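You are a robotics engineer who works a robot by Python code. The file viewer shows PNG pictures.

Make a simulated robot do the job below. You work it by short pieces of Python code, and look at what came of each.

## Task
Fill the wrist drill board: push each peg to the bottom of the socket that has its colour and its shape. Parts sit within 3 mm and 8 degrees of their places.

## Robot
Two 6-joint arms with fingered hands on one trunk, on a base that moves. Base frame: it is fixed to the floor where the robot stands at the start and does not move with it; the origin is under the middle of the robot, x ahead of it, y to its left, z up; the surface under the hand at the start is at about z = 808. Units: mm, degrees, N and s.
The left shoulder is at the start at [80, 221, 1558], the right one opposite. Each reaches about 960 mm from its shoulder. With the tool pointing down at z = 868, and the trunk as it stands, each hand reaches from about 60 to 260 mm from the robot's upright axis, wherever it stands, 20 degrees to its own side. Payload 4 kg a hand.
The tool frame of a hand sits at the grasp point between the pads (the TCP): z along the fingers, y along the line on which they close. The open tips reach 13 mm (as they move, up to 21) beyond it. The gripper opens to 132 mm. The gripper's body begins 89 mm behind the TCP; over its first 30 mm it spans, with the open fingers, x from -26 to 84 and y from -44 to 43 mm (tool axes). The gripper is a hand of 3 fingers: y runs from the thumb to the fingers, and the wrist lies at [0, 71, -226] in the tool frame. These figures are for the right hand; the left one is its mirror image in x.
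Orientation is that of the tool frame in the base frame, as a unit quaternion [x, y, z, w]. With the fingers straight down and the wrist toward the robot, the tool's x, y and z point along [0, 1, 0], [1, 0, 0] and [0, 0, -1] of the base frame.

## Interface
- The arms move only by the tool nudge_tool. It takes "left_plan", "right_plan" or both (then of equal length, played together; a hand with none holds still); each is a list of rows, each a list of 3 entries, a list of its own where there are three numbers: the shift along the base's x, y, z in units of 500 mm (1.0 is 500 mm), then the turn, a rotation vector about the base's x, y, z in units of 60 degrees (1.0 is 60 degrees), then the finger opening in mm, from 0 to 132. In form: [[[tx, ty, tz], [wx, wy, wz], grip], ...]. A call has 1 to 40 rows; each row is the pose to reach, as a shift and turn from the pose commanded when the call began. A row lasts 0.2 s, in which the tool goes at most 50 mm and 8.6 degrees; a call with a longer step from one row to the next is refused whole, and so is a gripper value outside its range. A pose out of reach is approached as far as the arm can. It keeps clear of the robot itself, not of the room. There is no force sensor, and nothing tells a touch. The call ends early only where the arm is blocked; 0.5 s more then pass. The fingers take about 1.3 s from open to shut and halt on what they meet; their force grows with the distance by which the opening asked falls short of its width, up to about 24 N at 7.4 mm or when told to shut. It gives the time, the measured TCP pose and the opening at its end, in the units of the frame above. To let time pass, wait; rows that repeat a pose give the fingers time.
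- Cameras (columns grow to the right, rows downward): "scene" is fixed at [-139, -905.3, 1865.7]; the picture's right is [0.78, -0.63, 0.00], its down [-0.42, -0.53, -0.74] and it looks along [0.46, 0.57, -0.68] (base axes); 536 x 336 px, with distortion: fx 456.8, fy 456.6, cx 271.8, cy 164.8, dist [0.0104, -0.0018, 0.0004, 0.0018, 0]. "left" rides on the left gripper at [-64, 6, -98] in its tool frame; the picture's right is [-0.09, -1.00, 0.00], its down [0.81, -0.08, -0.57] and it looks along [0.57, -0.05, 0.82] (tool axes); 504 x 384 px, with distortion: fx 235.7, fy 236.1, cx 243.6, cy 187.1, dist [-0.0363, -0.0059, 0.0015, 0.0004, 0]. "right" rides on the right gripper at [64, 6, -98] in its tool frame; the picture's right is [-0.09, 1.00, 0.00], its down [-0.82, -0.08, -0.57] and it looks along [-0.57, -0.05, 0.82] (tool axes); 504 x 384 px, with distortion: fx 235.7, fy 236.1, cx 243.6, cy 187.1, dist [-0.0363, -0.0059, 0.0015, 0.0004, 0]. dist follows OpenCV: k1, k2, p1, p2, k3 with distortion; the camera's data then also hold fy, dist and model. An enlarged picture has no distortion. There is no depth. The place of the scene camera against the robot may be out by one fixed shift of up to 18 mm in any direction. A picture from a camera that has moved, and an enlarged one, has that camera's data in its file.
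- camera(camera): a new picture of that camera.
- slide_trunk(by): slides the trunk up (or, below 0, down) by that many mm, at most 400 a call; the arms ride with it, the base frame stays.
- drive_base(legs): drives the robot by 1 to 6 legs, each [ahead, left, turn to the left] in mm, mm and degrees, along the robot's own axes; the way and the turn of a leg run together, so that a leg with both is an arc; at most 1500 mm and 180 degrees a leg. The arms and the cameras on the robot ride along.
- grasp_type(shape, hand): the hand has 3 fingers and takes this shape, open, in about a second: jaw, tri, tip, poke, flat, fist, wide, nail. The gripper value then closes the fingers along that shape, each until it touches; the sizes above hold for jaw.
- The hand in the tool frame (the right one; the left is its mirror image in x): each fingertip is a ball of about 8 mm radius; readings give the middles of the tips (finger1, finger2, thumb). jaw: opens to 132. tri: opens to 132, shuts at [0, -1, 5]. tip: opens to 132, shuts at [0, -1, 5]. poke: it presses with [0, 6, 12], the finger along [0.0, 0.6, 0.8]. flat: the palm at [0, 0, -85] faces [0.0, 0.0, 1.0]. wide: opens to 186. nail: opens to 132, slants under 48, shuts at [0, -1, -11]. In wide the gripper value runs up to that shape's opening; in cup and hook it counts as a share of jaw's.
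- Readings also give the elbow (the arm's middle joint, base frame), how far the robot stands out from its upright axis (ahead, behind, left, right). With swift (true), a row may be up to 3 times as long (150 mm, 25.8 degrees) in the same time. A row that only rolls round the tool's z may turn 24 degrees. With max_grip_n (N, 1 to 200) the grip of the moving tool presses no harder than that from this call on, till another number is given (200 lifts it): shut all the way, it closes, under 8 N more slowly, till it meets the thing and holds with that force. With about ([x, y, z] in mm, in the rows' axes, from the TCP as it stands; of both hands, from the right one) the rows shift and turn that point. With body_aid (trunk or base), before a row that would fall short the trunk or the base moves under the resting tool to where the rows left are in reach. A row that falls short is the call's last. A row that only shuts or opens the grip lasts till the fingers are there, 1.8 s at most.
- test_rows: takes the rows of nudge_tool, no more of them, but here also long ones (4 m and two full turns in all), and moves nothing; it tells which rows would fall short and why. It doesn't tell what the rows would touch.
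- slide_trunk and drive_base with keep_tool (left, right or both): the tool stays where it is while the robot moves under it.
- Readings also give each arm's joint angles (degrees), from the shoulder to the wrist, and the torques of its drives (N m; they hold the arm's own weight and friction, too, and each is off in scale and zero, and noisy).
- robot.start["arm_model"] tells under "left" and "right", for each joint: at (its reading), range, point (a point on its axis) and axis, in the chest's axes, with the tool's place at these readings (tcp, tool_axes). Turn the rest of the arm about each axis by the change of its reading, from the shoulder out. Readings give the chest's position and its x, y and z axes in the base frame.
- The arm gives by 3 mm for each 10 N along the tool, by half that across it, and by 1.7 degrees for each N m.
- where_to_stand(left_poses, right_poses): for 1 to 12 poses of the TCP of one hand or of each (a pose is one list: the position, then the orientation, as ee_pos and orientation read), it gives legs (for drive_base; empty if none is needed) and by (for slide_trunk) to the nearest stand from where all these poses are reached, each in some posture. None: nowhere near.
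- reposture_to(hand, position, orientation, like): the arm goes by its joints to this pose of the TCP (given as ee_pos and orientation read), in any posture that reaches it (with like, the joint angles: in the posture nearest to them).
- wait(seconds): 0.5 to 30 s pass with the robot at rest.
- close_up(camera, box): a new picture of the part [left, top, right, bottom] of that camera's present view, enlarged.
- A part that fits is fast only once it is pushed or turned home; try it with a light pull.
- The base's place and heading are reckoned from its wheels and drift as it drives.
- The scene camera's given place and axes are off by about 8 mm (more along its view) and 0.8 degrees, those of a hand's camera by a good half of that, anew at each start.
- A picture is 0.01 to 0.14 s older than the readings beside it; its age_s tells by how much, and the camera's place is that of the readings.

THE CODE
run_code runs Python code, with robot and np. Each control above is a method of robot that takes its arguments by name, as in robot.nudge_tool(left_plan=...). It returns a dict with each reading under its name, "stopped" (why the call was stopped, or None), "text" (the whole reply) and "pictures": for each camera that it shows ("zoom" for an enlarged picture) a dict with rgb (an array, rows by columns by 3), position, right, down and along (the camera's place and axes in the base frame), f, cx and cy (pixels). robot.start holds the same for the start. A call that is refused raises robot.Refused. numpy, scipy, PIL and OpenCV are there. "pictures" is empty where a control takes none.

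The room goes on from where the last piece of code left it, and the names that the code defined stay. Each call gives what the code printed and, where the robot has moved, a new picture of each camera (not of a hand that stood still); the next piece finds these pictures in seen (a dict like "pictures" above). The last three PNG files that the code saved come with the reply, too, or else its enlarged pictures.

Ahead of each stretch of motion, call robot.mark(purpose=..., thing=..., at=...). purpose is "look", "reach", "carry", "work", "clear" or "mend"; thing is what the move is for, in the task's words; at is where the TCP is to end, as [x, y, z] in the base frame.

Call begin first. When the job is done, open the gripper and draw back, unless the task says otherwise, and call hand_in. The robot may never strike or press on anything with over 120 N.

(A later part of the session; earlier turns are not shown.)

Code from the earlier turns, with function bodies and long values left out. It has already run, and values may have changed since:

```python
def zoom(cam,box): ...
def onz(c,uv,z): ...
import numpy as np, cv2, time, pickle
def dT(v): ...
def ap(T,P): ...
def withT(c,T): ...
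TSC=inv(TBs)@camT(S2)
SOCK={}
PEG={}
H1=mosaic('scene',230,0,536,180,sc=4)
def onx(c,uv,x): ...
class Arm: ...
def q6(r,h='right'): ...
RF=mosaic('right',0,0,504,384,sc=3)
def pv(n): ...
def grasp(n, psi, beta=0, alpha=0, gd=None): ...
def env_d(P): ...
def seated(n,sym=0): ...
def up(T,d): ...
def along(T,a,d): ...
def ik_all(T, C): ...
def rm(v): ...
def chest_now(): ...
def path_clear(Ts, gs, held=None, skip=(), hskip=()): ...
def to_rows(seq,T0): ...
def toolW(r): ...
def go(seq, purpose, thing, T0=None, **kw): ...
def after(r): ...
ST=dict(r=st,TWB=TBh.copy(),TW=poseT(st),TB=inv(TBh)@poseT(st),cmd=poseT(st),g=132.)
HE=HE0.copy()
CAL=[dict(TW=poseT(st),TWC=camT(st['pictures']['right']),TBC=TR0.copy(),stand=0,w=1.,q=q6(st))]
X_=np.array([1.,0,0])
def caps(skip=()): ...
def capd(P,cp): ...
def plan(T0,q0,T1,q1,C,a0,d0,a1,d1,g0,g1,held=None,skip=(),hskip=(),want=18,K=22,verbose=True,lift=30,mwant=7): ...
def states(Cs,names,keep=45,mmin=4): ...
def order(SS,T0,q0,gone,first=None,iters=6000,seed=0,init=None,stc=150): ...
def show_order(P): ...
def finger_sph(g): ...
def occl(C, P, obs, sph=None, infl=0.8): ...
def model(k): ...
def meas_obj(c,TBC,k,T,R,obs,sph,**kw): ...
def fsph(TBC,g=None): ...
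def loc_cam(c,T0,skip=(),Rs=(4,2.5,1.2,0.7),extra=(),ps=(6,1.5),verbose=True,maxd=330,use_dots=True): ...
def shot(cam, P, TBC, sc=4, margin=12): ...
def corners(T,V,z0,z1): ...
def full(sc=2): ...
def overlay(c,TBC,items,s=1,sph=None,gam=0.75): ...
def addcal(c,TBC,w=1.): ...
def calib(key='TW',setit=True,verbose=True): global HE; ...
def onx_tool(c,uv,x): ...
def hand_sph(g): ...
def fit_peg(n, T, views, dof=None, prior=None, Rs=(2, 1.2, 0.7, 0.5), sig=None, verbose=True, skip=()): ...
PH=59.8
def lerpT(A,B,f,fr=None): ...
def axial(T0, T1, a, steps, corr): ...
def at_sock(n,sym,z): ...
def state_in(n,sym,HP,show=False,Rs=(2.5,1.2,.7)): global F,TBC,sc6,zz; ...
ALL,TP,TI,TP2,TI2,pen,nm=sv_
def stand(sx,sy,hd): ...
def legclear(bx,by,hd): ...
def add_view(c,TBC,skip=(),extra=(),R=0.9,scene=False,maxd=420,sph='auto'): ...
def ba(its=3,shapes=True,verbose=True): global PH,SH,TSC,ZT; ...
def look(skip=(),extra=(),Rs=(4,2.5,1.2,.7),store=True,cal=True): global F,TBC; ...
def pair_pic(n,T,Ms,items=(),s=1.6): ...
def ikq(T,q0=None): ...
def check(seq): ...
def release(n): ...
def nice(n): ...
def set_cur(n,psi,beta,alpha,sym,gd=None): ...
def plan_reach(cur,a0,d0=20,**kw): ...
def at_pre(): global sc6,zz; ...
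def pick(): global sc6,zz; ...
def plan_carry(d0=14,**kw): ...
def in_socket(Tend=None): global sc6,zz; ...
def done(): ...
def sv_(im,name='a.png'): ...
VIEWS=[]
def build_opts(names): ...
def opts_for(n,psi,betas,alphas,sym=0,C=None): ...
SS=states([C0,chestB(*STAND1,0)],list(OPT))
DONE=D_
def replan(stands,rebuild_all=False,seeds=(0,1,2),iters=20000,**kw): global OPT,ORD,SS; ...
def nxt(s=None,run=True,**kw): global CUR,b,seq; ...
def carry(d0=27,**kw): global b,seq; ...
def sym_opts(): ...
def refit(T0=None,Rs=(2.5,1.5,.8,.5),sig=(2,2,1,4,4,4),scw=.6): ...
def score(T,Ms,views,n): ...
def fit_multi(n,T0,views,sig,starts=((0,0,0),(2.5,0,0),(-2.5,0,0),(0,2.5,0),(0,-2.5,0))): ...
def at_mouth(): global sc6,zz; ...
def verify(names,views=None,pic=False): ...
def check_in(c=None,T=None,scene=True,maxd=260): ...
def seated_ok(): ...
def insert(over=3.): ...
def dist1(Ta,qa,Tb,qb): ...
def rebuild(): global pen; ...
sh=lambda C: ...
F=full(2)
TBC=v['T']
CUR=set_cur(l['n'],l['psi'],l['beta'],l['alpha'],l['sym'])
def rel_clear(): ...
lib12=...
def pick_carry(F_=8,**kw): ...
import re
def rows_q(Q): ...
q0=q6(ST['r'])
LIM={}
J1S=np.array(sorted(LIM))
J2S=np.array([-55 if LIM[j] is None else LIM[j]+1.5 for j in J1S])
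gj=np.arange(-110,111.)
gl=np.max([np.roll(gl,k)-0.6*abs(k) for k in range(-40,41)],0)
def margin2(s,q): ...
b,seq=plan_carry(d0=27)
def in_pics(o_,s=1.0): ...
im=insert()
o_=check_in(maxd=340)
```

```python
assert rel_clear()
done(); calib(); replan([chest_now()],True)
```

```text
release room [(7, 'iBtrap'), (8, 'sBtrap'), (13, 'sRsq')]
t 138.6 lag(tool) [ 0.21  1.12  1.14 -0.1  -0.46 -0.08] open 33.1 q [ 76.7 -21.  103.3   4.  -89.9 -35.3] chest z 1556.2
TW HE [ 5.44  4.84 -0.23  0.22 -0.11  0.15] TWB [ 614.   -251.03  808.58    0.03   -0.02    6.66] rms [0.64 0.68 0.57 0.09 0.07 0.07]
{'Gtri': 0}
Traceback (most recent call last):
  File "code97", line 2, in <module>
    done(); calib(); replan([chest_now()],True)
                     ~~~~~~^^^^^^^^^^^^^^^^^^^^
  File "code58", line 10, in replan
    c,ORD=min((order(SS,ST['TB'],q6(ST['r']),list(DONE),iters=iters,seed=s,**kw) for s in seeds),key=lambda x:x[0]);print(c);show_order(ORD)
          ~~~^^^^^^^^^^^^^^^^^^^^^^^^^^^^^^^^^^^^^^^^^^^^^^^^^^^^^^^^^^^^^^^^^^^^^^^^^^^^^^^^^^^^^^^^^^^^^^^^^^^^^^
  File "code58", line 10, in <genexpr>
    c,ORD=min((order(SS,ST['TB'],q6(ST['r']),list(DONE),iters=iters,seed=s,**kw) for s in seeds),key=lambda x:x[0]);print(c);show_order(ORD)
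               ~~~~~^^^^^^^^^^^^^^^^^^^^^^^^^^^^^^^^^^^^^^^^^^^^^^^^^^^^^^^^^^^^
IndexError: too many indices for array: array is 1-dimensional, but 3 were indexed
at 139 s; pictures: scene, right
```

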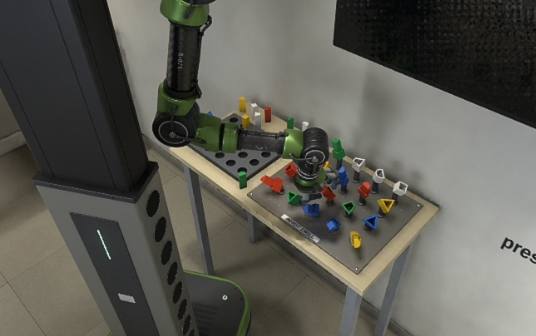

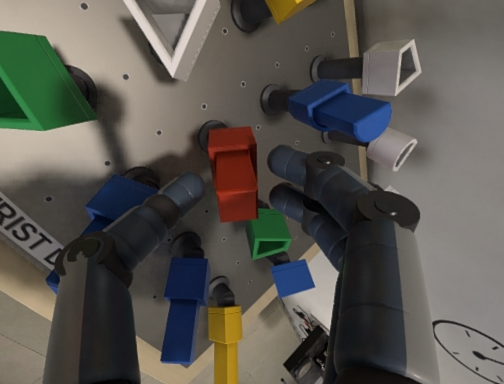

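```python
for sym in (0,120,240): opts_for('Gtri',210,(-8,-12,-16),(-4,),sym)
for sym in (0,120,240): opts_for('Gtri',330,(0,10),(-10,),sym)
print({n:len(v) for n,v in SS.items()})
for s in SS['Wtri'][:6]: l=s['l'];print(l['psi'],l['beta'],l['alpha'],l['sym'],round(s['m']),s['qp'].round(),s['qi'].round(),round(s['c']))
```

```text
Gtri 210 -8 -4 [24. 16. 11. -1.] [  1.  22.  50. -32. -91. -43.] [ -49.  -39.   93.  -32. -104.   41.] [ -77.  -41.   99.   -9. -116.   61.] (10, 'env') (15, 'sGtri')
Gtri 210 -12 -4 [25. 18.  6. -3.] [ -0.  20.  53. -34. -90. -40.] [ -60.  -38.   90.  -25. -109.   51.] [ -83.  -39.   95.   -4. -118.   69.] (16, 'pWD') (15, 'sGtri')
Gtri 210 -16 -4 [26. 19.  2. -5.] [ -1.  18.  55. -36. -89. -37.] [ -68.  -35.   86.  -20. -113.   59.] [ -87.  -36.   92.   -1. -120.   75.] (17, 'pWD') (15, 'iRtri')
Gtri 210 -8 -4 [ 24.  16. -44. -63.] [  1.  22.  50. -32. -91. -43.] [ 151.  -37.   91.   61. -107.   35.] [ 170.  -38.   97.   47. -123.   29.] (10, 'env') (15, 'sGtri')
Gtri 210 -12 -4 [ 25.  18. -37. -54.] [ -0.  20.  53. -34. -90. -40.] [ 144.  -35.   91.   63. -105.   41.] [ 161.  -37.   97.   52. -119.   36.] (16, 'pWD') (15, 'sGtri')
Gtri 210 -16 -4 [ 26.  19. -32. -47.] [ -1.  18.  55. -36. -89. -37.] [ 139.  -34.   91.   64. -104.   46.] [ 154.  -36.   97.   56. -117.   43.] (17, 'pWD') (15, 'sGtri')
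Gtri 210 -8 -4 [24. 16. -8. -6.] [  1.  22.  50. -32. -91. -43.] [ 66. -44. 107.  20. -58.   6.] [ 78. -49. 113.  21. -62.  -5.] (10, 'env') (15, 'sGtri')
Gtri 210 -12 -4 [ 25.  18. -15. -20.] [ -0.  20.  53. -34. -90. -40.] [ 53. -43. 108.  15. -57.  25.] [ 55. -49. 114.  15. -57.  23.] (16, 'pWD') (15, 'sGtri')
Gtri 210 -16 -4 [ 26.  19. -14. -19.] [ -1.  18.  55. -36. -89. -37.] [ 43. -42. 109.  10. -58.  40.] [ 39. -47. 114.   9. -58.  44.] (17, 'pWD') (15, 'sGtri')
Gtri 330 0 -10 [ -5.  -5. -57. -57.] [   8.   15.   61.   -1.  -46. -177.] [ 164.  -42.   95.   54. -106.   24.] [-164.  -43.  100.   26. -127.    5.] (-21, 'env') (13, 'sGtri')
Gtri 330 10 -10 [  5.   3.  -1. -14.] [   3.   16.   59.  -17.  -47. -167.] [ -94.  -41.   91.  -44. -116.  -58.] [-112.  -41.   97.  -27. -129.  -48.] (-18, 'env') (13, 'sGtri')
Gtri 330 0 -10 [ -5.  -5.   6. -38.] [   8.   15.   61.   -1.  -46. -177.] [101. -44. 103.  30. -63. -37.] [145. -47. 108.  18. -80. -72.] (-21, 'env') (13, 'sGtri')
Gtri 330 10 -10 [  5.   3. -25. -48.] [   3.   16.   59.  -17.  -47. -167.] [132. -39.  97.  26. -82. -68.] [155. -41. 103.  16. -93. -86.] (-18, 'env') (13, 'sGtri')
Gtri 330 0 -10 [-5. -5.  1.  7.] [   8.   15.   61.   -1.  -46. -177.] [ -9. -45. 100. -52. -74.  11.] [ -86.  -47.  105.   -3. -108.   65.] (-21, 'env') (13, 'sGtri')
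Gtri 330 10 -10 [  5.   3. -16. -17.] [   3.   16.   59.  -17.  -47. -167.] [ 35. -45. 105. -51. -50. -29.] [ 14. -50. 111. -48. -64. -16.] (-18, 'env') (13, 'sGtri')
{'Ytri': 2, 'Wsq': 8, 'Rtrap': 2, 'Wtrap': 4, 'Gtri': 0, 'WD': 2, 'Wtri': 4, 'GD': 3, 'Gtrap': 2, 'Btri': 7, 'Ysq': 22}
210 10 2 0 9 [   4.    6.   71.  -44.  -73. -103.] [  2. -31.  97. -77. -74. -63.] 549
330 10 2 0 4 [ 25.  -5.  83.  43. -62.  88.] [ 78. -36. 101.  63. -65.  19.] 609
330 10 2 240 9 [ 25.  -5.  83.  43. -62.  88.] [  2. -31.  97. -77. -74. -63.] 1229
210 10 2 120 4 [   4.    6.   71.  -44.  -73. -103.] [ 78. -36. 101.  63. -65.  19.] 1285
at 139 s; pictures: none, as the robot has not moved
```

```python
opts_for('Gtri',210,(-6,-8),(-8,-11),0)
opts_for('Gtri',210,(-7,),(-4,-9),0,C=up(chest_now(),28))
print('back')
for d in (80,120,160):
    Cb=along(chest_now(),X_,-d)
    for sym in (0,240): opts_for('Gtri',210,(-10,),(-4,),sym,C=Cb)
n='WD'
for gd in (14,11):
  for be in (-14,-17,-20):
    for al in (-4,0,-8):
        Gt,w,o=grasp(n,180,be,al,gd); Tp=PEG[n]@Gt; cl=path_clear(np.array([up(Tp,d) for d in (0,15,30)]),[o-2]*3,skip=('p'+n,)); ci=path_clear(np.array([along(seated(n)@Gt,SOCK[n][:3,2],d) for d in (0,20,40)]),[o]*3,skip=('p'+n,))
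        print(gd,be,al,round(o),sorted((round(float(d.min()),1),k) for k,d in cl.items())[:3],sorted((round(float(d.min()),1),k) for k,d in ci.items())[:2])
```

```text
Gtri 210 -6 -8 [25. 18. 14.  2.] [  3.  21.  53. -28. -90. -47.] [ -53.  -42.   95.  -30. -101.   42.] [ -90.  -43.  101.    0. -113.   71.] (6, 'env') (14, 'sGtri')
Gtri 210 -6 -11 [27. 19. 11. -1.] [  4.  19.  55. -26. -88. -48.] [ -71.  -43.   95.  -19. -104.   55.] [-108.  -44.  101.   13. -111.   86.] (8, 'env') (13, 'sGtri')
Gtri 210 -8 -8 [26. 19. 10.  1.] [  3.  20.  54. -29. -89. -45.] [ -62.  -41.   93.  -24. -105.   50.] [ -93.  -42.   99.    3. -114.   75.] (13, 'env') (14, 'sGtri')
Gtri 210 -8 -11 [27. 20.  8. -2.] [  4.  18.  57. -27. -88. -47.] [ -82.  -42.   94.  -10. -107.   65.] [-109.  -42.   99.   14. -112.   88.] (14, 'env') (13, 'sGtri')
Gtri 210 -7 -4 [27. 21. 16.  4.] [  1.  27.  37. -31. -85. -40.] [-46. -37.  87. -33. -99.  40.] [ -75.  -38.   93.  -10. -111.   60.] (6, 'env') (15, 'sGtri')
Gtri 210 -7 -9 [32. 24. 15.  6.] [  3.  23.  45. -28. -83. -43.] [ -62.  -39.   87.  -24. -100.   51.] [ -97.  -40.   93.    5. -109.   77.] (11, 'env') (13, 'sGtri')
back
Gtri 210 -10 -4 [-30.  25.   8.  12.] [  4.  40.  20. -35. -78. -38.] [  1. -33.  90. -63. -76.  12.] [-12. -37.  96. -57. -87.  15.] (15, 'env') (15, 'sGtri')
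Gtri 210 -10 -4 [-30.  25.  -5. -10.] [  4.  40.  20. -35. -78. -38.] [ 42. -34. 104.  13. -59.  36.] [ 40. -39. 111.  13. -60.  38.] (15, 'env') (15, 'sGtri')
Gtri 210 -10 -4 [-30. -30.   7.   8.] [  6.  50.   0. -37. -70. -33.] [  9. -28.  88. -66. -71.   6.] [  1. -33.  95. -62. -79.   7.] (15, 'env') (15, 'sGtri')
Gtri 210 -10 -4 [-30. -30.   1.  -4.] [  6.  50.   0. -37. -70. -33.] [ 39. -28. 102.  12. -61.  39.] [ 38. -33. 109.  12. -63.  42.] (15, 'env') (15, 'sGtri')
Gtri 210 -10 -4 [-30. -30.   9.   8.] [  8.  59.  10. -35. -84. -45.] [ 14. -23.  85. -67. -68.   2.] [  8. -28.  93. -64. -74.   2.] (15, 'env') (15, 'sGtri')
Gtri 210 -10 -4 [-30. -30.   6.   2.] [  8.  59.  10. -35. -84. -45.] [ 37. -22.  98.  12. -63.  42.] [ 36. -27. 106.  11. -65.  44.] (15, 'env') (15, 'sGtri')
14 -14 -4 34 [(5.4, 'env'), (6.1, 'pGtri'), (47.5, 'pWtri')] [(13.3, 'env'), (14.3, 'sWD')]
14 -14 0 34 [(3.4, 'env'), (4.6, 'pGtri'), (46.9, 'pWtri')] [(13.4, 'sWD'), (20.3, 'env')]
14 -14 -8 34 [(7.0, 'env'), (7.9, 'pGtri'), (48.2, 'pWtri')] [(0.3, 'env'), (12.8, 'sWD')]
14 -17 -4 34 [(5.9, 'pGtri'), (6.8, 'env'), (46.2, 'pWtri')] [(10.0, 'env'), (14.3, 'sWD')]
14 -17 0 34 [(3.9, 'pGtri'), (6.3, 'env'), (45.5, 'pWtri')] [(12.9, 'sWD'), (16.5, 'env')]
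14 -17 -8 34 [(7.3, 'env'), (7.6, 'pGtri'), (47.1, 'pWtri')] [(-2.6, 'env'), (12.8, 'sWD')]
14 -20 -4 34 [(5.8, 'pGtri'), (7.1, 'env'), (44.7, 'pWtri')] [(7.9, 'env'), (13.9, 'sWD')]
14 -20 0 34 [(3.2, 'pGtri'), (6.5, 'env'), (44.0, 'pWtri')] [(12.3, 'sWD'), (12.9, 'env')]
14 -20 -8 34 [(7.4, 'pGtri'), (7.7, 'env'), (45.6, 'pWtri')] [(-3.1, 'env'), (12.8, 'sWD')]
11 -14 -4 34 [(5.4, 'env'), (6.7, 'pGtri'), (48.0, 'pWtri')] [(11.6, 'env'), (17.0, 'sWD')]
11 -14 0 34 [(3.4, 'env'), (4.9, 'pGtri'), (47.5, 'pWtri')] [(16.2, 'sWD'), (20.6, 'env')]
11 -14 -8 34 [(7.0, 'env'), (8.8, 'pGtri'), (48.6, 'pWtri')] [(-1.4, 'env'), (15.5, 'sWD')]
11 -17 -4 34 [(6.3, 'pGtri'), (6.8, 'env'), (46.8, 'pWtri')] [(8.0, 'env'), (17.0, 'sWD')]
11 -17 0 34 [(4.7, 'pGtri'), (6.3, 'env'), (46.2, 'pWtri')] [(15.7, 'sWD'), (16.8, 'env')]
11 -17 -8 34 [(7.3, 'env'), (8.4, 'pGtri'), (47.5, 'pWtri')] [(-4.7, 'env'), (15.5, 'sWD')]
11 -20 -4 34 [(6.1, 'pGtri'), (7.1, 'env'), (45.5, 'pWtri')] [(6.3, 'env'), (16.7, 'sWD')]
11 -20 0 34 [(4.6, 'pGtri'), (6.5, 'env'), (44.8, 'pWtri')] [(13.2, 'env'), (15.1, 'sWD')]
11 -20 -8 34 [(7.7, 'env'), (8.0, 'pGtri'), (46.4, 'pWtri')] [(-5.6, 'env'), (15.6, 'sWD')]
at 139 s; pictures: none, as the robot has not moved
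```

```python
Cn=chest_now(); rem=[n for n in PEG if n not in DONE]; res=[]
for back in ((150,0),(170,0),(150,40)):
    Cb=dT([-back[0],back[1],0,0,0,0])@Cn
    SS=states([Cn,Cb],rem)
    L=[]
    for l in ALL:
        if l['n']!='Gtri': continue
        qp,mp=ik_all(np.array([l['Tp'],up(l['Tp'],50)]),Cn); qi,mi=ik_all(np.array([l['Ti'],along(l['Ti'],SOCK['Gtri'][:3,2],38)]),Cb); m=min(mp[:,0].min(),mi[:,0].min())
        if m>4: L.append(dict(l=l,st=.5,qp=qp[0,0],qi=qi[0,0],m=m,c=dist1(l['Tp'][None],qp[:1,0],l['Ti'][None],qi[:1,0])[0,0]+16*abs(l['alpha']+4)+12*max(0,10-m),need=[],forb=[]))
    SS['Gtri']=L
    for s in SS['WD']: s['need']=[]
    print(back,{n:(sum(s['st']==0 for s in v),sum(s['st']==1 for s in v)) for n,v in SS.items()},len(L))
    if L: res.append((*min((order(SS,ST['TB'],q6(ST['r']),list(DONE),iters=12000,seed=s,stc=0) for s in (0,1)),key=lambda x:x[0]),back)); print(res[-1][0])
c,ORD,BACK=min(res,key=lambda x:x[0]);print(BACK);show_order(ORD)
```

```text
(150, 0) {'Ytri': (2, 0), 'Wsq': (8, 0), 'Rtrap': (2, 0), 'Wtrap': (4, 0), 'Gtri': (0, 0), 'WD': (2, 0), 'Wtri': (4, 12), 'GD': (3, 4), 'Gtrap': (2, 3), 'Btri': (7, 4), 'Ysq': (22, 20)} 2
18215.420106410238
(170, 0) {'Ytri': (2, 0), 'Wsq': (8, 0), 'Rtrap': (2, 0), 'Wtrap': (4, 0), 'Gtri': (0, 0), 'WD': (2, 0), 'Wtri': (4, 12), 'GD': (3, 4), 'Gtrap': (2, 3), 'Btri': (7, 0), 'Ysq': (22, 16)} 2
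18294.851480085512
(150, 40) {'Ytri': (2, 0), 'Wsq': (8, 0), 'Rtrap': (2, 0), 'Wtrap': (4, 0), 'Gtri': (0, 0), 'WD': (2, 0), 'Wtri': (4, 12), 'GD': (3, 5), 'Gtrap': (2, 4), 'Btri': (7, 5), 'Ysq': (22, 22)} 3
18382.370209781344
(150, 0)
WD st 0 psi 180 b -15 a -4 sym 0 m 12 [  7  16  58 -37 -87 -43] [ 74  33  37  49 -96  86] env 6 9 [] []
Btri st 0 psi 330 b 10 a -9 sym 240 m 4 [-28  12  64  16 -47 130] [100  11  67  36 -67 161] env 18 57 [] []
Ysq st 0 psi 0 b 0 a -4 sym 0 m 7 [ -5   8  71  34 -61 112] [ 45 -18 105  24 -81  61] env 19 76 [] []
Wtrap st 0 psi 90 b 0 a -4 sym 0 m 23 [  1  21  51  36 -82  71] [  46    1   90  -33  -74 -106] env 14 9 ['Rtri', 'Ysq'] []
Ytri st 0 psi 210 b -10 a -4 sym 0 m 6 [-18  33  32 -42 -56 -74] [  93   15   62   30  -61 -166] env 22 68 [] []
Wsq st 0 psi 180 b 0 a -4 sym 0 m 7 [-14  27  42 -39 -60 -95] [  78   29   48   14  -62 -165] env 18 30 [] []
Rtrap st 0 psi 270 b 0 a -4 sym 0 m 17 [ -8  30  37 -38 -73 -74] [ -2 -25 103  -7 -83  71] env 13 47 ['Wsq'] []
Gtri st 0.5 psi 210 b -10 a -4 sym 0 m 8 [  0  21  51 -33 -91 -42] [ 13 -25  86 -67 -69   3] env 15 42 [] []
GD st 1 psi 90 b -10 a -4 sym 0 m 4 [   0   -9   88  -29 -102  -36] [ 22  24  58  -2 -56 145] env 17 33 [] []
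Wtri st 1 psi 330 b 0 a -4 sym 0 m 7 [ 25  33  32  41 -60  88] [ 44 -16  95  40 -48  69] env 19 64 [] []
Gtrap st 1 psi 90 b 0 a -4 sym 0 m 7 [-14  28  41  36 -48 113] [  75   14   65   12 -101  -36] env 18 57 [] []
at 139 s; pictures: none, as the robot has not moved
```

```python
g=lambda im,ga=.55:np.clip(255*(im/255.)**ga,0,255).astype(np.uint8)
zs1=withT(zoom('scene',[370,280,459,336]),TSC); zs2=withT(zoom('scene',[325,25,414,81]),TSC)
crop_=RF['rgb'][700:1032,850:1118]; crop_=cv2.resize(crop_[:166,50:184],None,fx=4,fy=4,interpolation=cv2.INTER_CUBIC)
sv_(np.hstack([np.vstack([g(zs1['rgb']),g(zs2['rgb'],.4)]),crop_]))
zl=robot.camera(camera='right')['pictures']['right']
zr=withT(zoom('right',[330,200,504,384]),ST['TB']@HE); sv_(g(zr['rgb'],.8),'b.png')
```

```text
at 139 s; pictures: a.png, b.png
```

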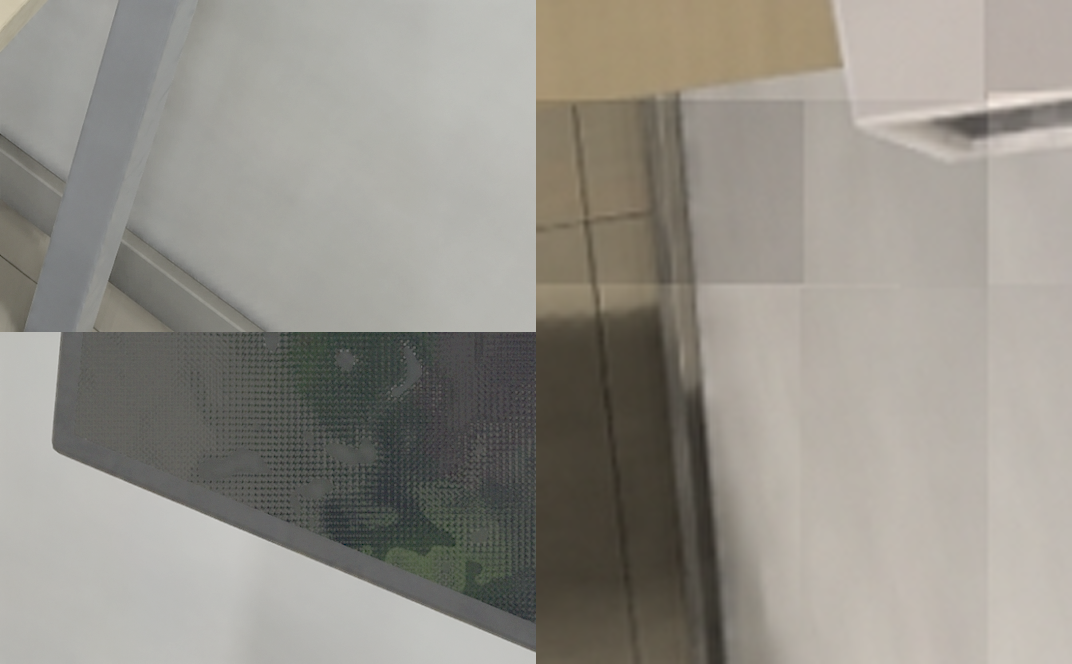

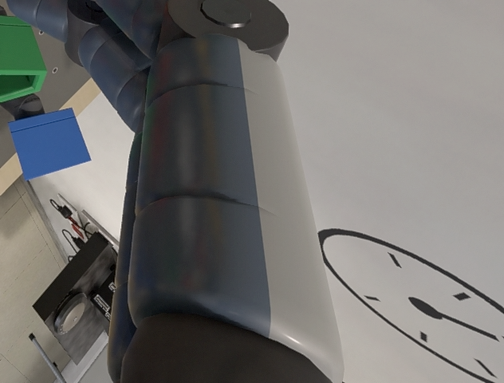

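```python
RFb=withT(RF,VIEWS[2]['T'])
for z_ in (-760,-740,-720,-700): print(z_,onz(zs1,[(0,133),(130,230),(268,331)],z_)[:,0],onz(RFb,[(936,723),(947,865)],z_)[:,0])
print('foot',onz(zs1,[(0,205),(110,283),(175,331)],-808)[:,0],onz(RFb,[(900+(647-536)/4,730),(900+(690-536)/4,865)],-808)[:,0])
for x in (140,160,180): print('TV corner',onx(zs2,[(53,120),(535,319)],x).ravel())
def closest(T,g):
    S=hand_sph(g);P=ap(T,S[:,:3]);d=env_d(P)-S[:,3]; return [(int(i),round(float(d[i]),1),P[i].round().tolist()) for i in np.argsort(d)[:2]]
for s in ORD:
    l=s['l']
    if l['n'] in('WD','Wtrap','Rtrap','Wsq'): print(l['n'],'pick',closest(l['Tp'],l['o']),'\n   in',closest(l['Ti'],l['o']+6),'\n   pre',closest(along(l['Ti'],SOCK[l['n']][:3,2],35),l['o']+6))
```

```text
-760 [216.16 216.12 217.35] [212.74 211.22]
-740 [204.55 204.5  205.72] [209.43 207.93]
-720 [192.93 192.89 194.09] [206.12 204.65]
-700 [181.31 181.27 182.46] [202.8  201.37]
foot [194.64 198.47 199.41] [201.33 196.84]
TV corner [ 140.    153.26  412.06  140.   -110.49  412.97]
TV corner [ 160.    167.73  399.02  160.   -101.43  399.94]
TV corner [180.   182.21 385.97 180.   -92.37 386.92]
WD pick [(10, 6.4, [192.0, 288.0, 44.0]), (12, 6.5, [191.0, 301.0, 60.0])] 
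   in [(36, 14.0, [171.0, -177.0, 181.0]), (37, 35.7, [153.0, -163.0, 205.0])] 
   pre [(35, 15.1, [94.0, -235.0, 340.0]), (36, 17.1, [168.0, -186.0, 214.0])]
Wtrap pick [(20, 14.0, [83.0, 451.0, 37.0]), (35, 14.5, [132.0, 392.0, 274.0])] 
   in [(35, 23.1, [80.0, 49.0, 343.0]), (38, 62.4, [127.0, 16.0, 222.0])] 
   pre [(35, 9.7, [78.0, 49.0, 378.0]), (34, 38.3, [84.0, 21.0, 340.0])]
Wsq pick [(25, 17.8, [176.0, 460.0, 84.0]), (26, 21.2, [173.0, 462.0, 96.0])] 
   in [(35, 46.1, [63.0, -251.0, 328.0]), (25, 67.0, [127.0, -241.0, 120.0])] 
   pre [(35, 32.6, [60.0, -268.0, 358.0]), (34, 62.6, [76.0, -272.0, 314.0])]
Rtrap pick [(30, 12.6, [163.0, 411.0, 154.0]), (25, 14.3, [180.0, 388.0, 85.0])] 
   in [(20, 44.7, [-67.0, 176.0, 54.0]), (21, 46.0, [-75.0, 183.0, 56.0])] 
   pre [(20, 70.8, [-83.0, 194.0, 80.0]), (22, 71.3, [-98.0, 206.0, 84.0])]
at 139 s; pictures: none, as the robot has not moved
```

```python
WALL=209.
im=nxt(dict(n='WD',psi=180,beta=-15,alpha=-4,sym=0))
if im is not None: sv_(im)
```

```text
plan L 410 (direct 354) rot 94 (direct 94) margin 6 minJ6 90 reach 0.0 low [(10.0, 'iRsq', 12), (15.0, 'env', 88), (17.8, 'iYtrap', 55)] ends [(4.8, 'iRsq'), (7.4, 'iBtrap'), (7.6, 'sBtrap')] q1 [  6.86  13.74  67.02 -36.78 -92.17 -47.42]
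WD 15 rows ok
t 142.1 lag(tool) [ 0.25  0.6   1.77  0.08  0.24 -0.08] open 32.7 q [  6.9  13.9  66.6 -36.5 -92.5 -47.7] chest z 1557.7
loc: dots 3 objs 3 n 89 med 0.06 in 0.99 d(tool) [ 0.22 -0.6  -0.41 -0.13 -0.04  0.03]
peg WD n [51, 62] med 0.08 moved [-0.11  0.12  0.   -0.   -0.    1.21] sd [0.04 0.06 0.53]
tool vs target [ 2.74 -0.6   0.35  0.33  0.63  1.31]
clear [(5.6, 'pGtri'), (8.7, 'env'), (48.2, 'pWtri')]
at 142 s; pictures: scene, right, a.png
```

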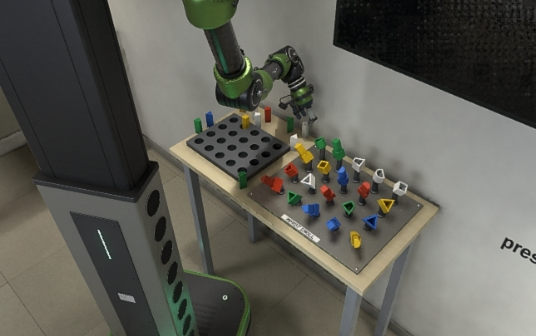

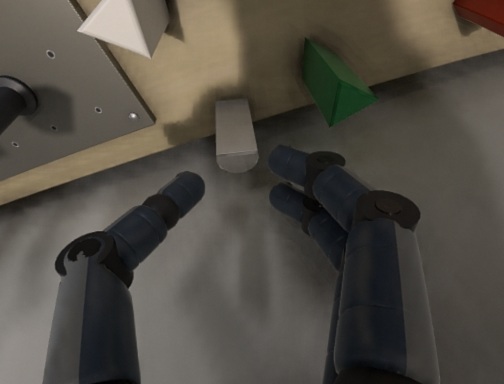

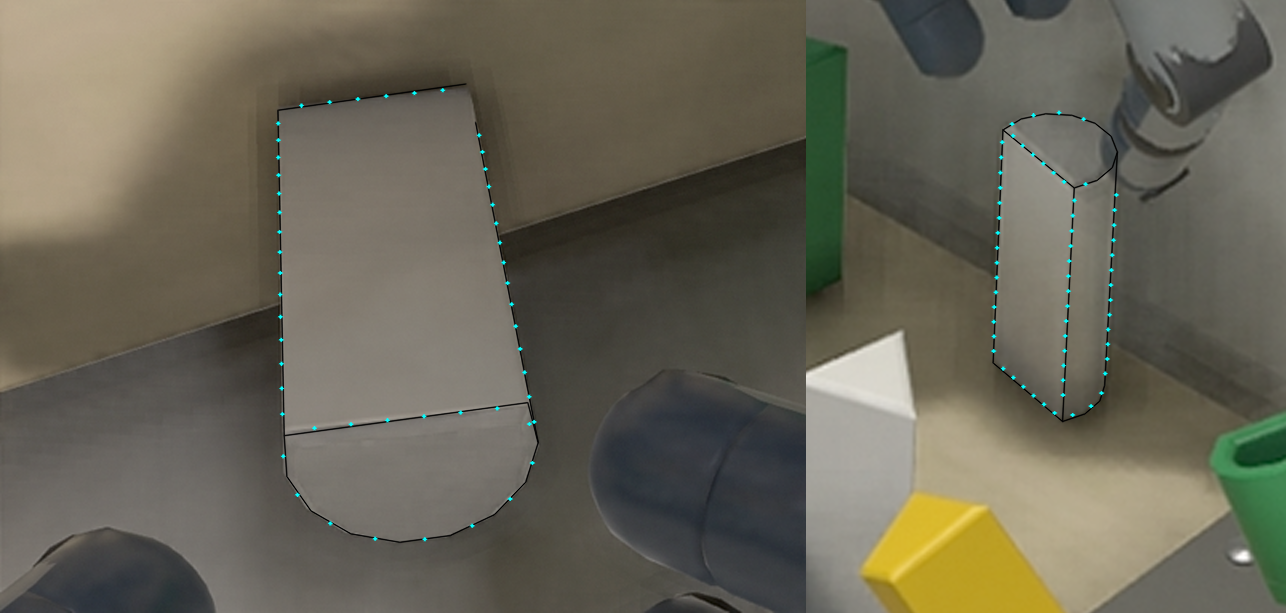

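```python
lib12=lib12.replace("@dT([.9,0,0,0,0,0]); lat=","@dT([.4,0,0,0,0,0]); lat=")
open('lib12.py','w').write(lib12);exec(lib12[lib12.index('def pick('):lib12.index('GAP=9.')])
sv_(pick(7)); sym_opts()
T,Ms=fit_peg('Gtri',PEG['Gtri'],[(F,TBC,1)],dof=[0,1,5])
```

```text
t 144.6 lag(tool) [-0.2  -0.87  1.57  0.03  0.34  0.22] open 16.1 q [  7.   15.7  58.2 -37.2 -86.2 -44.1] chest z 1557.7
[[11.9, 15.4, 5.0], [-11.4, 15.3, 5.7], [0.2, -16.3, 2.8]] w 20.2
loc: dots 1 objs 2 n 52 med 0.04 in 0.98 d(tool) [ 0.61  0.27 -0.32 -0.1  -0.19 -0.1 ]
tool vs target [-0.05 -0.61 -0.11 -0.02 -0.07  0.16]
peg WD n [39, 49] med 0.07 moved [-0.73  0.61  0.96  3.47 -1.44 -6.59] sd [0.06 0.11 0.13 0.16 0.16 0.48]
in hand [ 0.19  1.85 -1.04  3.12 -3.81  5.57]
0 [12. 17.] [  74.   28.   53.   47. -103.   87.] (10, 'env')
peg Gtri n [69] med 0.04 moved [-0.04  0.01 -0.   -0.   -0.   -0.08] sd [0.08 0.04 0.16]
at 145 s; pictures: scene, right, a.png
```

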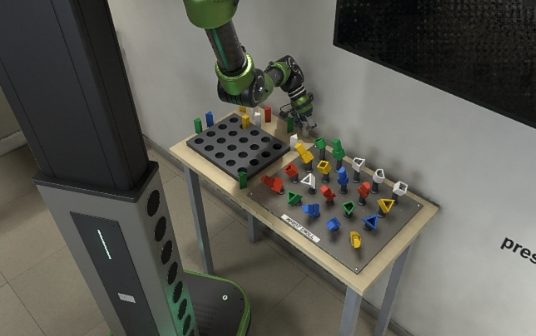

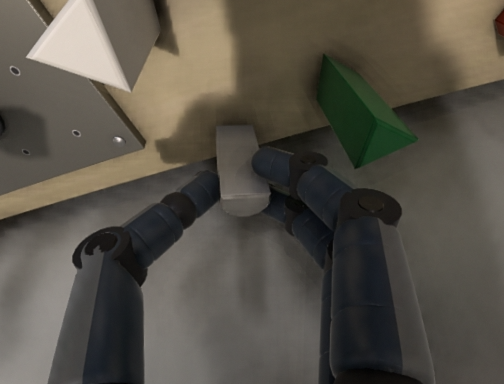

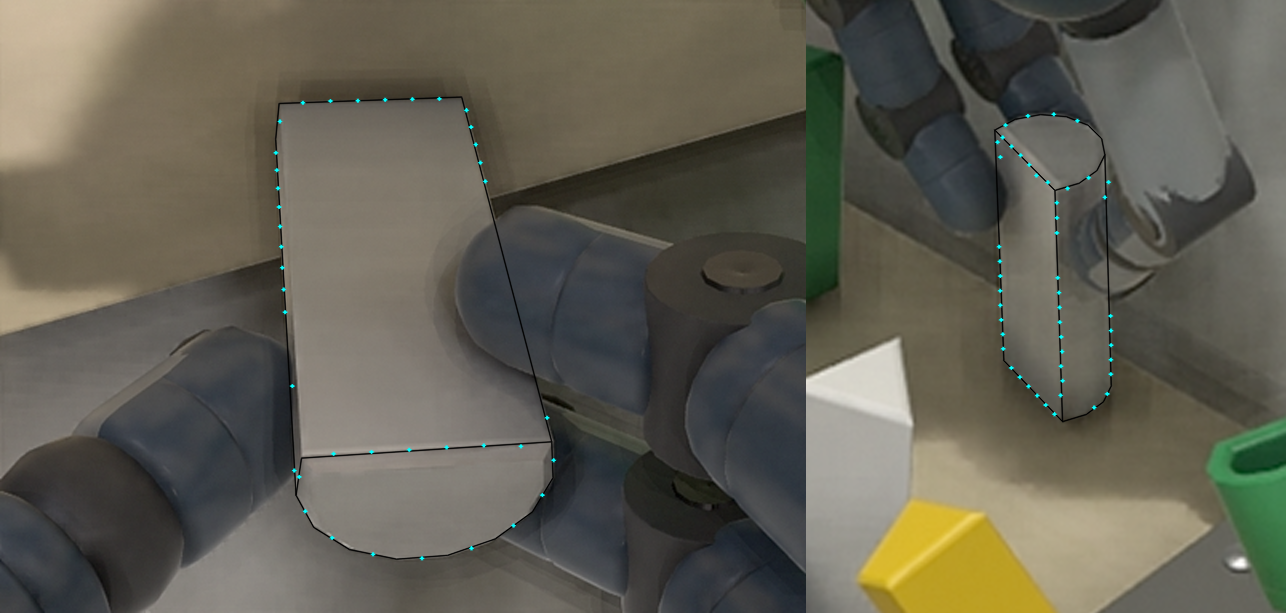

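```python
b,seq=plan_carry(d0=27,want=22);print(len(seq),check(seq))
for i in range(0,98,8): print(b['Ts'][i,:3,3],b['Ts'][i,:3,2],b['q'][i].round(),closest(b['Ts'][i],16)[0])
```

```text
margins 12 17
plan L 434 (direct 383) rot 218 (direct 156) margin 7 minJ6 86 reach 0.0 low [(13.3, 'env', 88), (18.6, 'hsWD', 88), (24.1, 'iGsq', 49)] ends [(-0.9, 'henv'), (6.9, 'env'), (9.0, 'hsWD')] q1 [  73.52   27.81   53.51   46.99 -103.27   87.46]
30 True
[174.22 265.55  43.51] [ 0.27  0.02 -0.96] [  7.  16.  58. -37. -86. -44.] (38, 10.1, [181.0, 282.0, 155.0])
[174.21 265.55  70.52] [ 0.27  0.02 -0.96] [  7.  14.  66. -37. -91. -47.] (38, 10.1, [181.0, 282.0, 182.0])
[159.33 241.75  90.62] [ 0.36  0.06 -0.93] [ 11.   7.  78. -30. -95. -39.] (12, 20.2, [179.0, 264.0, 110.0])
[150.   210.16 109.08] [ 0.46  0.06 -0.88] [ 17.   2.  88. -21. -98. -26.] (12, 25.9, [173.0, 222.0, 133.0])
[142.86 175.72 126.58] [ 0.54  0.03 -0.84] [ 24.  -1.  95. -11. -99. -13.] (35, 21.9, [76.0, 194.0, 353.0])
[137.84 139.08 142.33] [ 0.57 -0.02 -0.82] [  32.   -3.   99.   -0. -101.    0.] (35, 22.0, [67.0, 143.0, 368.0])
[134.14 101.26 156.37] [ 0.55 -0.08 -0.83] [  40.   -3.  101.   11. -104.   13.] (35, 22.0, [64.0, 91.0, 382.0])
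[129.1   62.01 164.79] [ 0.47 -0.11 -0.87] [  48.   -1.  100.   21. -106.   28.] (35, 22.0, [63.0, 36.0, 391.0])
[122.2   21.67 167.33] [ 0.37 -0.1  -0.93] [  56.    3.   97.   31. -108.   43.] (35, 21.8, [63.0, -22.0, 393.0])
[114.58 -18.38 167.24] [ 0.24 -0.03 -0.97] [  63.    7.   91.   39. -108.   58.] (35, 22.6, [63.0, -83.0, 389.0])
[106.4  -56.46 163.72] [ 0.11  0.09 -0.99] [  70.   13.   81.   46. -108.   72.] (35, 22.2, [64.0, -145.0, 379.0])
[102.89 -88.79 155.22] [-0.05  0.23 -0.97] [  73.   22.   65.   48. -106.   84.] (35, 13.3, [79.0, -202.0, 362.0])
[105.27 -98.19 143.14] [-0.13  0.28 -0.95] [  74.   28.   54.   47. -103.   88.] (35, 9.3, [96.0, -220.0, 346.0])
at 145 s; pictures: scene
```

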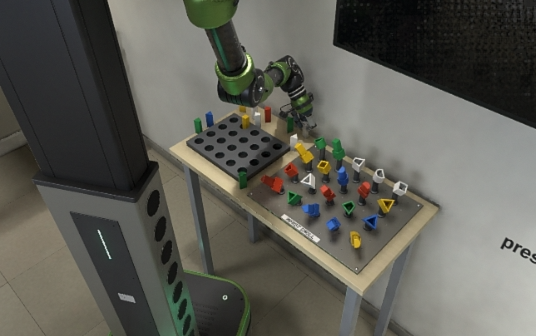

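```python
c_=[c for c in CAL if abs(c.get('t',0)-122.7)<.2][0]; cam=withT(dict(f=235.7,cx=243.6,cy=187.1),c_['TBC']); print(c_['TBC'][:3,3])
K=np.array([[235.7,0,243.6],[0,236.1,187.1],[0,0,1]]);und=lambda p:cv2.undistortPoints(np.array(p,float).reshape(-1,1,2),K,np.array([-0.0363,-0.0059,0.0015,0.0004,0]),P=K).reshape(-1,2)
for x in (120,140,160,180,200): print(x,'scene z',onx(zs2,(53,120),x)[2].round(),'hand edge1',onx(cam,und([(408,291),(502,279)]),x)[:,1:].ravel().round(),'edge2',onx(cam,und([(412,306),(502,294)]),x)[:,1:].ravel().round())
sv_(cv2.resize(g(H1['rgb'][190:400,440:700],.45),None,fx=3.5,fy=3.5,interpolation=cv2.INTER_CUBIC))
```

```text
[-179.06  294.11  122.3 ]
120 scene z 425.0 hand edge1 [-698.  508. -256.  484.] edge2 [-846.  603. -315.  533.]
140 scene z 412.0 hand edge1 [-764.  534. -293.  508.] edge2 [-922.  635. -356.  560.]
160 scene z 399.0 hand edge1 [-831.  560. -330.  532.] edge2 [-998.  668. -396.  588.]
180 scene z 386.0 hand edge1 [-897.  586. -366.  556.] edge2 [-1074.   700.  -437.   615.]
200 scene z 373.0 hand edge1 [-963.  612. -403.  580.] edge2 [-1151.   732.  -478.   642.]
at 145 s; pictures: a.png
```

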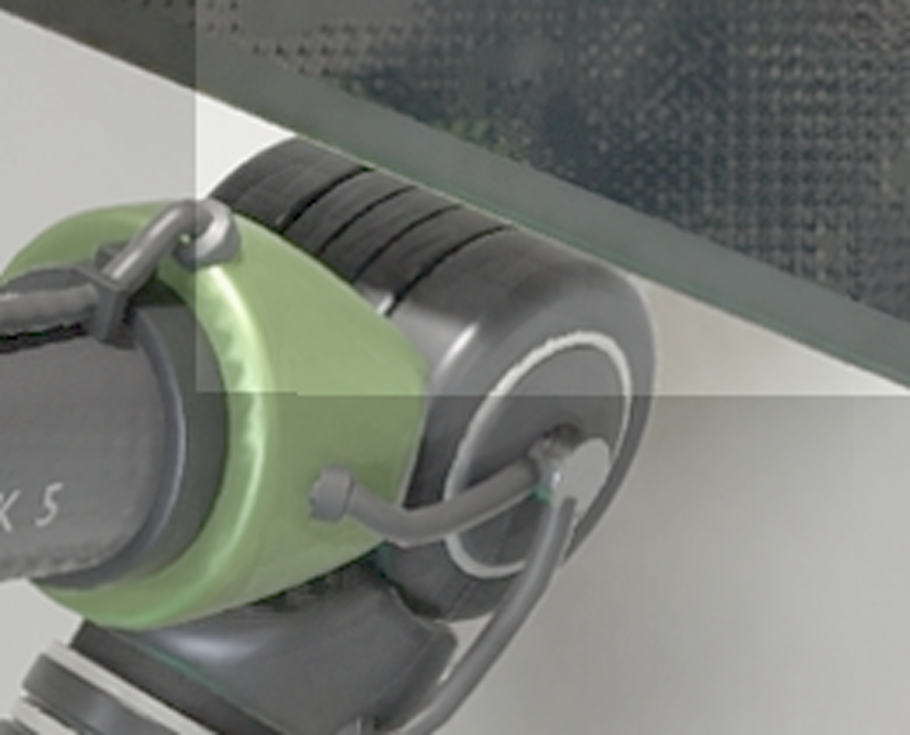

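```python
go(seq,'carry',nice(CUR['n'])); sv_(at_mouth()); print(ST['r']['right_fingertips']); _=check_in(); sym_opts()
```

```text
t 151.3 lag(tool) [ 2.4   1.05  0.92 -0.07  0.05 -0.16] open 14.6 q [  73.3   28.2   52.7   47.  -103.1   87.2] chest z 1556.7
loc: dots 14 objs 11 n 243 med 0.10 in 0.88 d(tool) [-0.93 -1.07  0.81  0.08 -0.04  0.07]
peg WD n [56, 38] med 0.05 moved [ 0.01 -0.01  0.   -0.01 -0.04  0.03] sd [0.05 0.06 0.11 0.13 0.13 0.54]
scores [42, 42, 41, 37, 29, 27] moved [-0.17  0.18 -1.02  3.29  0.88 -2.96]
peg in socket [ 0.07  2.19  7.19  3.57  0.91 -2.65]
[[11.9, 15.4, 5.0], [-11.1, 13.8, 4.8], [0.3, -16.0, 4.0]]
  in: BD score 28 [  0.36  -0.1  -22.24  -0.18  -0.24   0.64]
0 [11. 17.] [  74.   25.   58.   47. -104.   85.] (13, 'sWD')
at 151 s; pictures: scene, right, a.png
```

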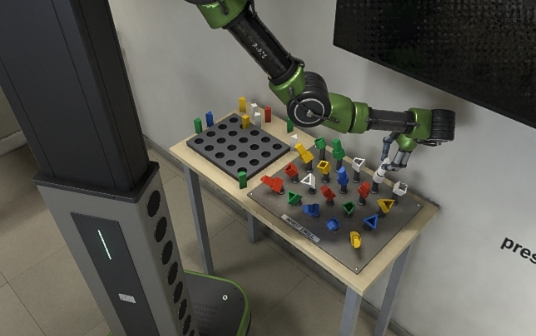

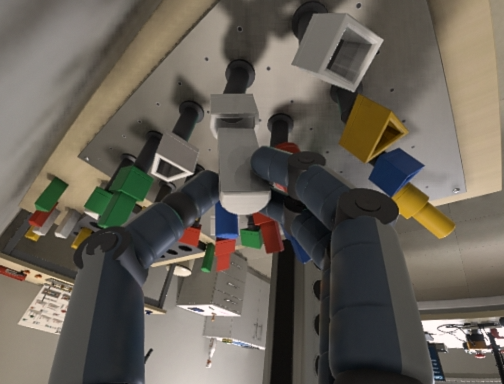

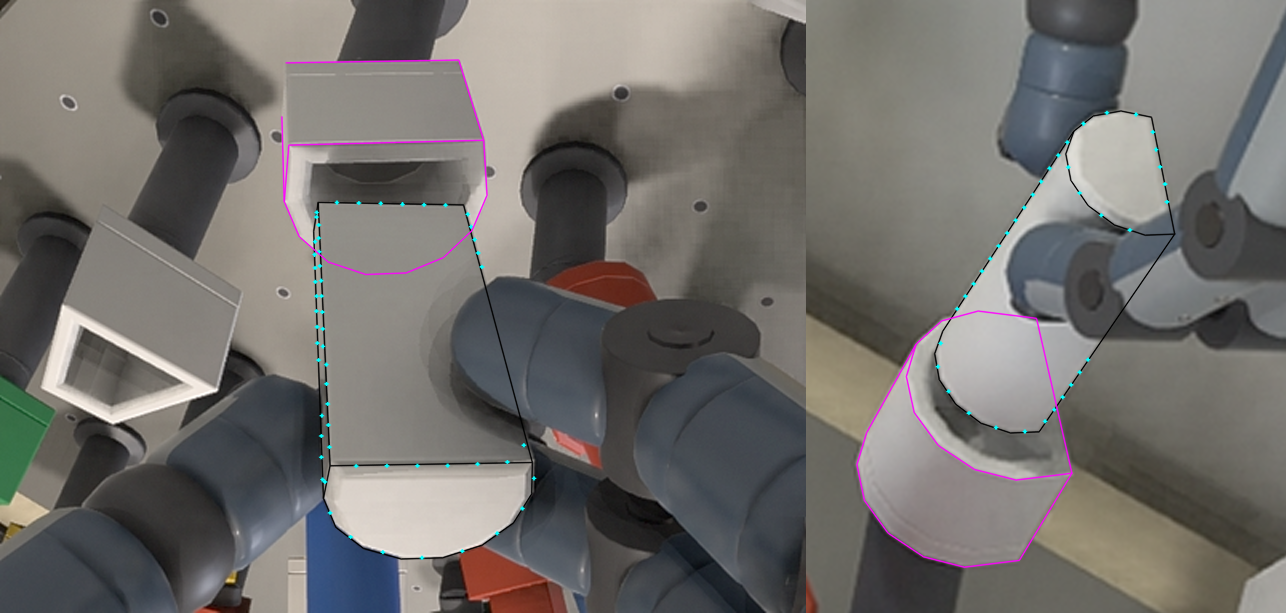

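```python
sv_(insert()); print(ST['r']['right_fingertips'])
```

```text
t 153.4 lag(tool) [ 0.68 -0.12 -1.12  0.04  0.03 -0.06] open 14.5 q [ 72.8  26.6  50.5  46.8 -98.7  80.5] chest z 1557.3
dtq [-0.3  -2.19 -0.17 -0.8   0.1   0.21 -0.16] give [-1.72 -1.17 -2.03]
loc: dots 11 objs 15 n 239 med 0.10 in 0.85 d(tool) [ 0.37  0.16  0.18 -0.01 -0.02 -0.05]
tool vs target [-0.35 -0.04 -2.79  0.02  0.02 -0.02]
peg WD n [31, 21] med 0.04 moved [-0.04 -0.22  0.17 -0.23 -0.05  0.  ] sd [0.08 0.15 0.1  0.38 0.24 0.81]
PEG IN SOCKET [  0.31  -0.37 -23.03  -0.24  -0.08   0.03]
[[11.9, 15.4, 5.0], [-11.1, 13.8, 4.8], [-0.5, -14.5, 4.2]]
at 153 s; pictures: scene, right, a.png
```

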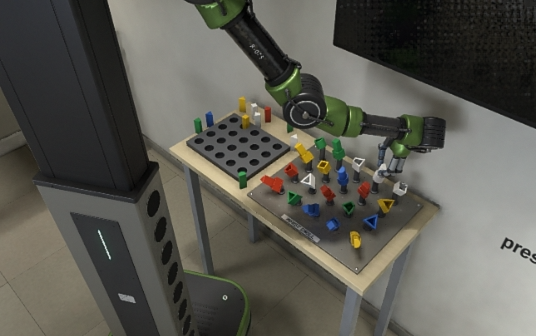

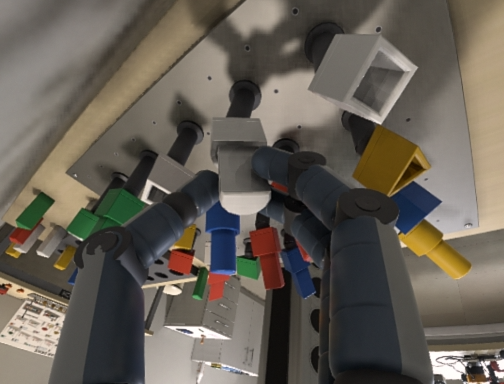

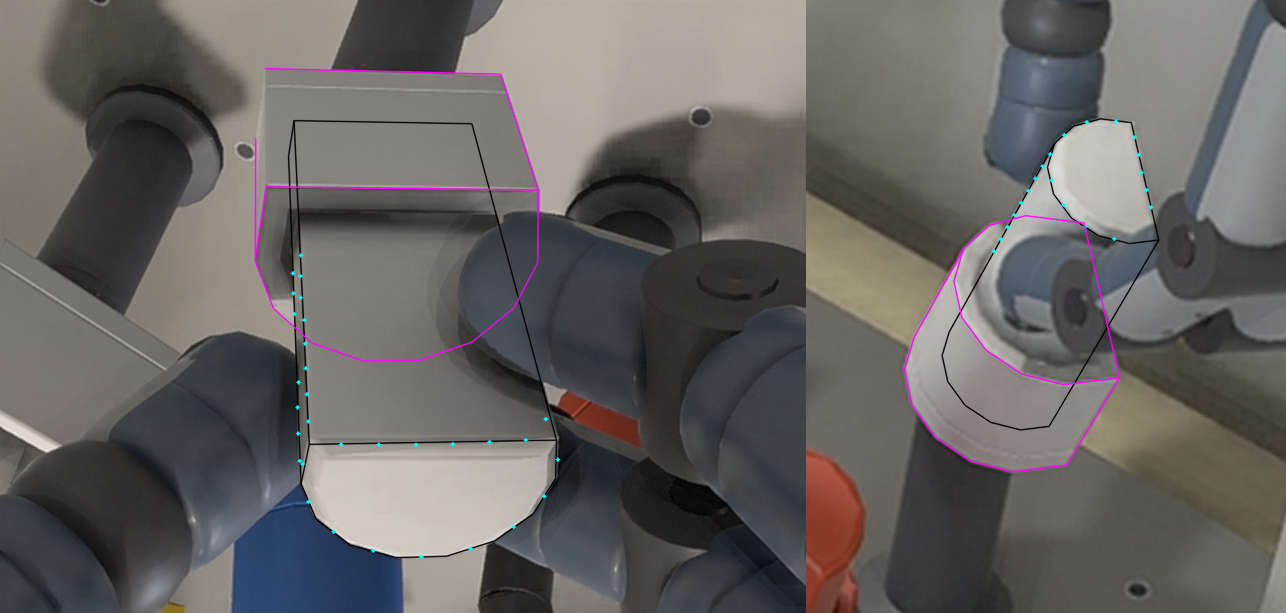

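```python
assert rel_clear()
done()
Cb=dT([-150,0,0,0,0,0])@chest_now()
SS=states([chest_now(),Cb],[n for n in PEG if n not in DONE])
for s in SS['Btri']: l=s['l'];print(s['st'],l['psi'],l['beta'],l['alpha'],l['sym'],round(s['m']),s['qp'].round(),s['qi'].round(),round(s['c']),s['need'])
opts_for('Btri',330,(5,10,14),(-4,-8),240)
opts_for('Btri',330,(0,5),(-4,0),120)
```

```text
release room [(15, 'env'), (16, 'sWD'), (22, 'sWsq')]
t 154.8 lag(tool) [ 0.83  0.53 -0.54 -0.03 -0.19 -0.17] open 40.5 q [ 72.8  26.6  50.4  46.9 -98.7  80.4] chest z 1557.5
0 90 0 -9 0 4 [-25.  31.  36.   9. -96.  17.] [ 99.  21.  50.   6. -98. -83.] 1109 []
0 330 0 -4 120 7 [-22.  15.  60.  31. -52. 121.] [  97.   22.   50.    2. -100.  -81.] 1185 []
0 90 -10 -9 0 4 [-29.  40.  19.   3. -91.  25.] [ 99.  12.  66.   4. -96. -76.] 1198 []
0 330 -10 -4 120 8 [-19.  22.  50.  39. -58. 118.] [ 96.  13.  65.   0. -98. -75.] 1241 []
0 210 0 -4 240 7 [-32.  22.  50. -38. -73. -82.] [  97.   22.   50.    2. -100.  -81.] 1271 ['Gtrap']
0 210 -10 -4 240 8 [-32.  14.  61. -39. -67. -78.] [ 96.  13.  65.   0. -98. -75.] 1340 ['Gtrap']
0 330 10 -9 240 4 [-28.  13.  63.  16. -47. 130.] [100.  11.  67.  36. -67. 162.] 1465 []
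0 90 10 -9 120 4 [-21.  28.  40.  16. -97.   9.] [100.  11.  67.  36. -67. 162.] 1863 []
0 210 10 -9 0 4 [-31.  35.  29. -34. -73. -86.] [100.  11.  67.  36. -67. 162.] 2287 ['Gtrap']
1 210 -10 -4 240 12 [-18.  38.  22. -44. -47. -78.] [ 81.  30.  39.   5. -89. -60.] 1317 ['Gtrap']
1 210 -10 2 240 12 [-20.  37.  22. -53. -50. -70.] [ 79.  34.  34.   1. -90. -59.] 1413 ['Gtrap']
1 210 -10 -4 0 12 [-18.  38.  22. -44. -47. -78.] [ 91.  27.  32.  66. -50. 151.] 2148 ['Gtrap']
1 210 -10 2 0 12 [-20.  37.  22. -53. -50. -70.] [ 90.  20.  44.  66. -46. 154.] 2250 ['Gtrap']
Btri 330 5 -4 [41. 45.  4.  2.] [-24.  13.  63.  27. -49. 122.] [103.   8.  68.  43. -64. 159.] [105.   9.  72.  42. -69. 160.] (17, 'env') (15, 'sBtri')
Btri 330 5 -8 [42. 42.  5.  2.] [-26.  15.  61.  22. -50. 127.] [102.  11.  64.  42. -67. 159.] [105.  12.  68.  41. -72. 160.] (18, 'env') (14, 'sBtri')
Btri 330 10 -4 [37. 44.  7.  4.] [-26.  11.  66.  23. -45. 124.] [100.   7.  72.  38. -63. 161.] [103.   8.  75.  37. -68. 162.] (16, 'env') (15, 'sBtri')
Btri 330 10 -8 [38. 40.  7.  5.] [-28.  13.  64.  18. -46. 129.] [100.  10.  68.  37. -66. 162.] [102.  11.  72.  36. -71. 162.] (17, 'env') (14, 'sBtri')
Btri 330 14 -4 [33. 40.  9.  6.] [-28.   9.  67.  19. -41. 126.] [ 98.   6.  74.  33. -62. 163.] [101.   7.  78.  33. -67. 163.] (15, 'env') (15, 'sBtri')
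Btri 330 14 -8 [35. 38.  8.  6.] [-29.  11.  65.  13. -43. 131.] [ 98.   9.  71.  32. -65. 164.] [101.  10.  74.  32. -70. 164.] (17, 'env') (14, 'sBtri')
Btri 330 0 -4 [44. 46. 10.  7.] [-22.  15.  60.  31. -52. 121.] [  97.   22.   50.    2. -100.  -81.] [ 100.   22.   55.    0. -104.  -83.] (18, 'env') (5, 'iYD')
Btri 330 0 0 [43. 49. 12.  9.] [-21.  14.  62.  36. -51. 117.] [  95.   23.   50.   -2. -101.  -80.] [  98.   22.   55.   -3. -105.  -83.] (16, 'env') (10, 'iYD')
Btri 330 5 -4 [41. 45.  9.  7.] [-24.  13.  63.  27. -49. 122.] [ 98.  28.  39.   2. -98. -84.] [ 100.   27.   45.    1. -103.  -87.] (17, 'env') (7, 'iYD')
Btri 330 5 0 [39. 46. 11.  9.] [-23.  11.  65.  33. -47. 118.] [ 96.  28.  39.  -1. -99. -83.] [  98.   27.   45.   -2. -104.  -86.] (15, 'env') (11, 'iYD')
at 155 s; pictures: scene, right
```

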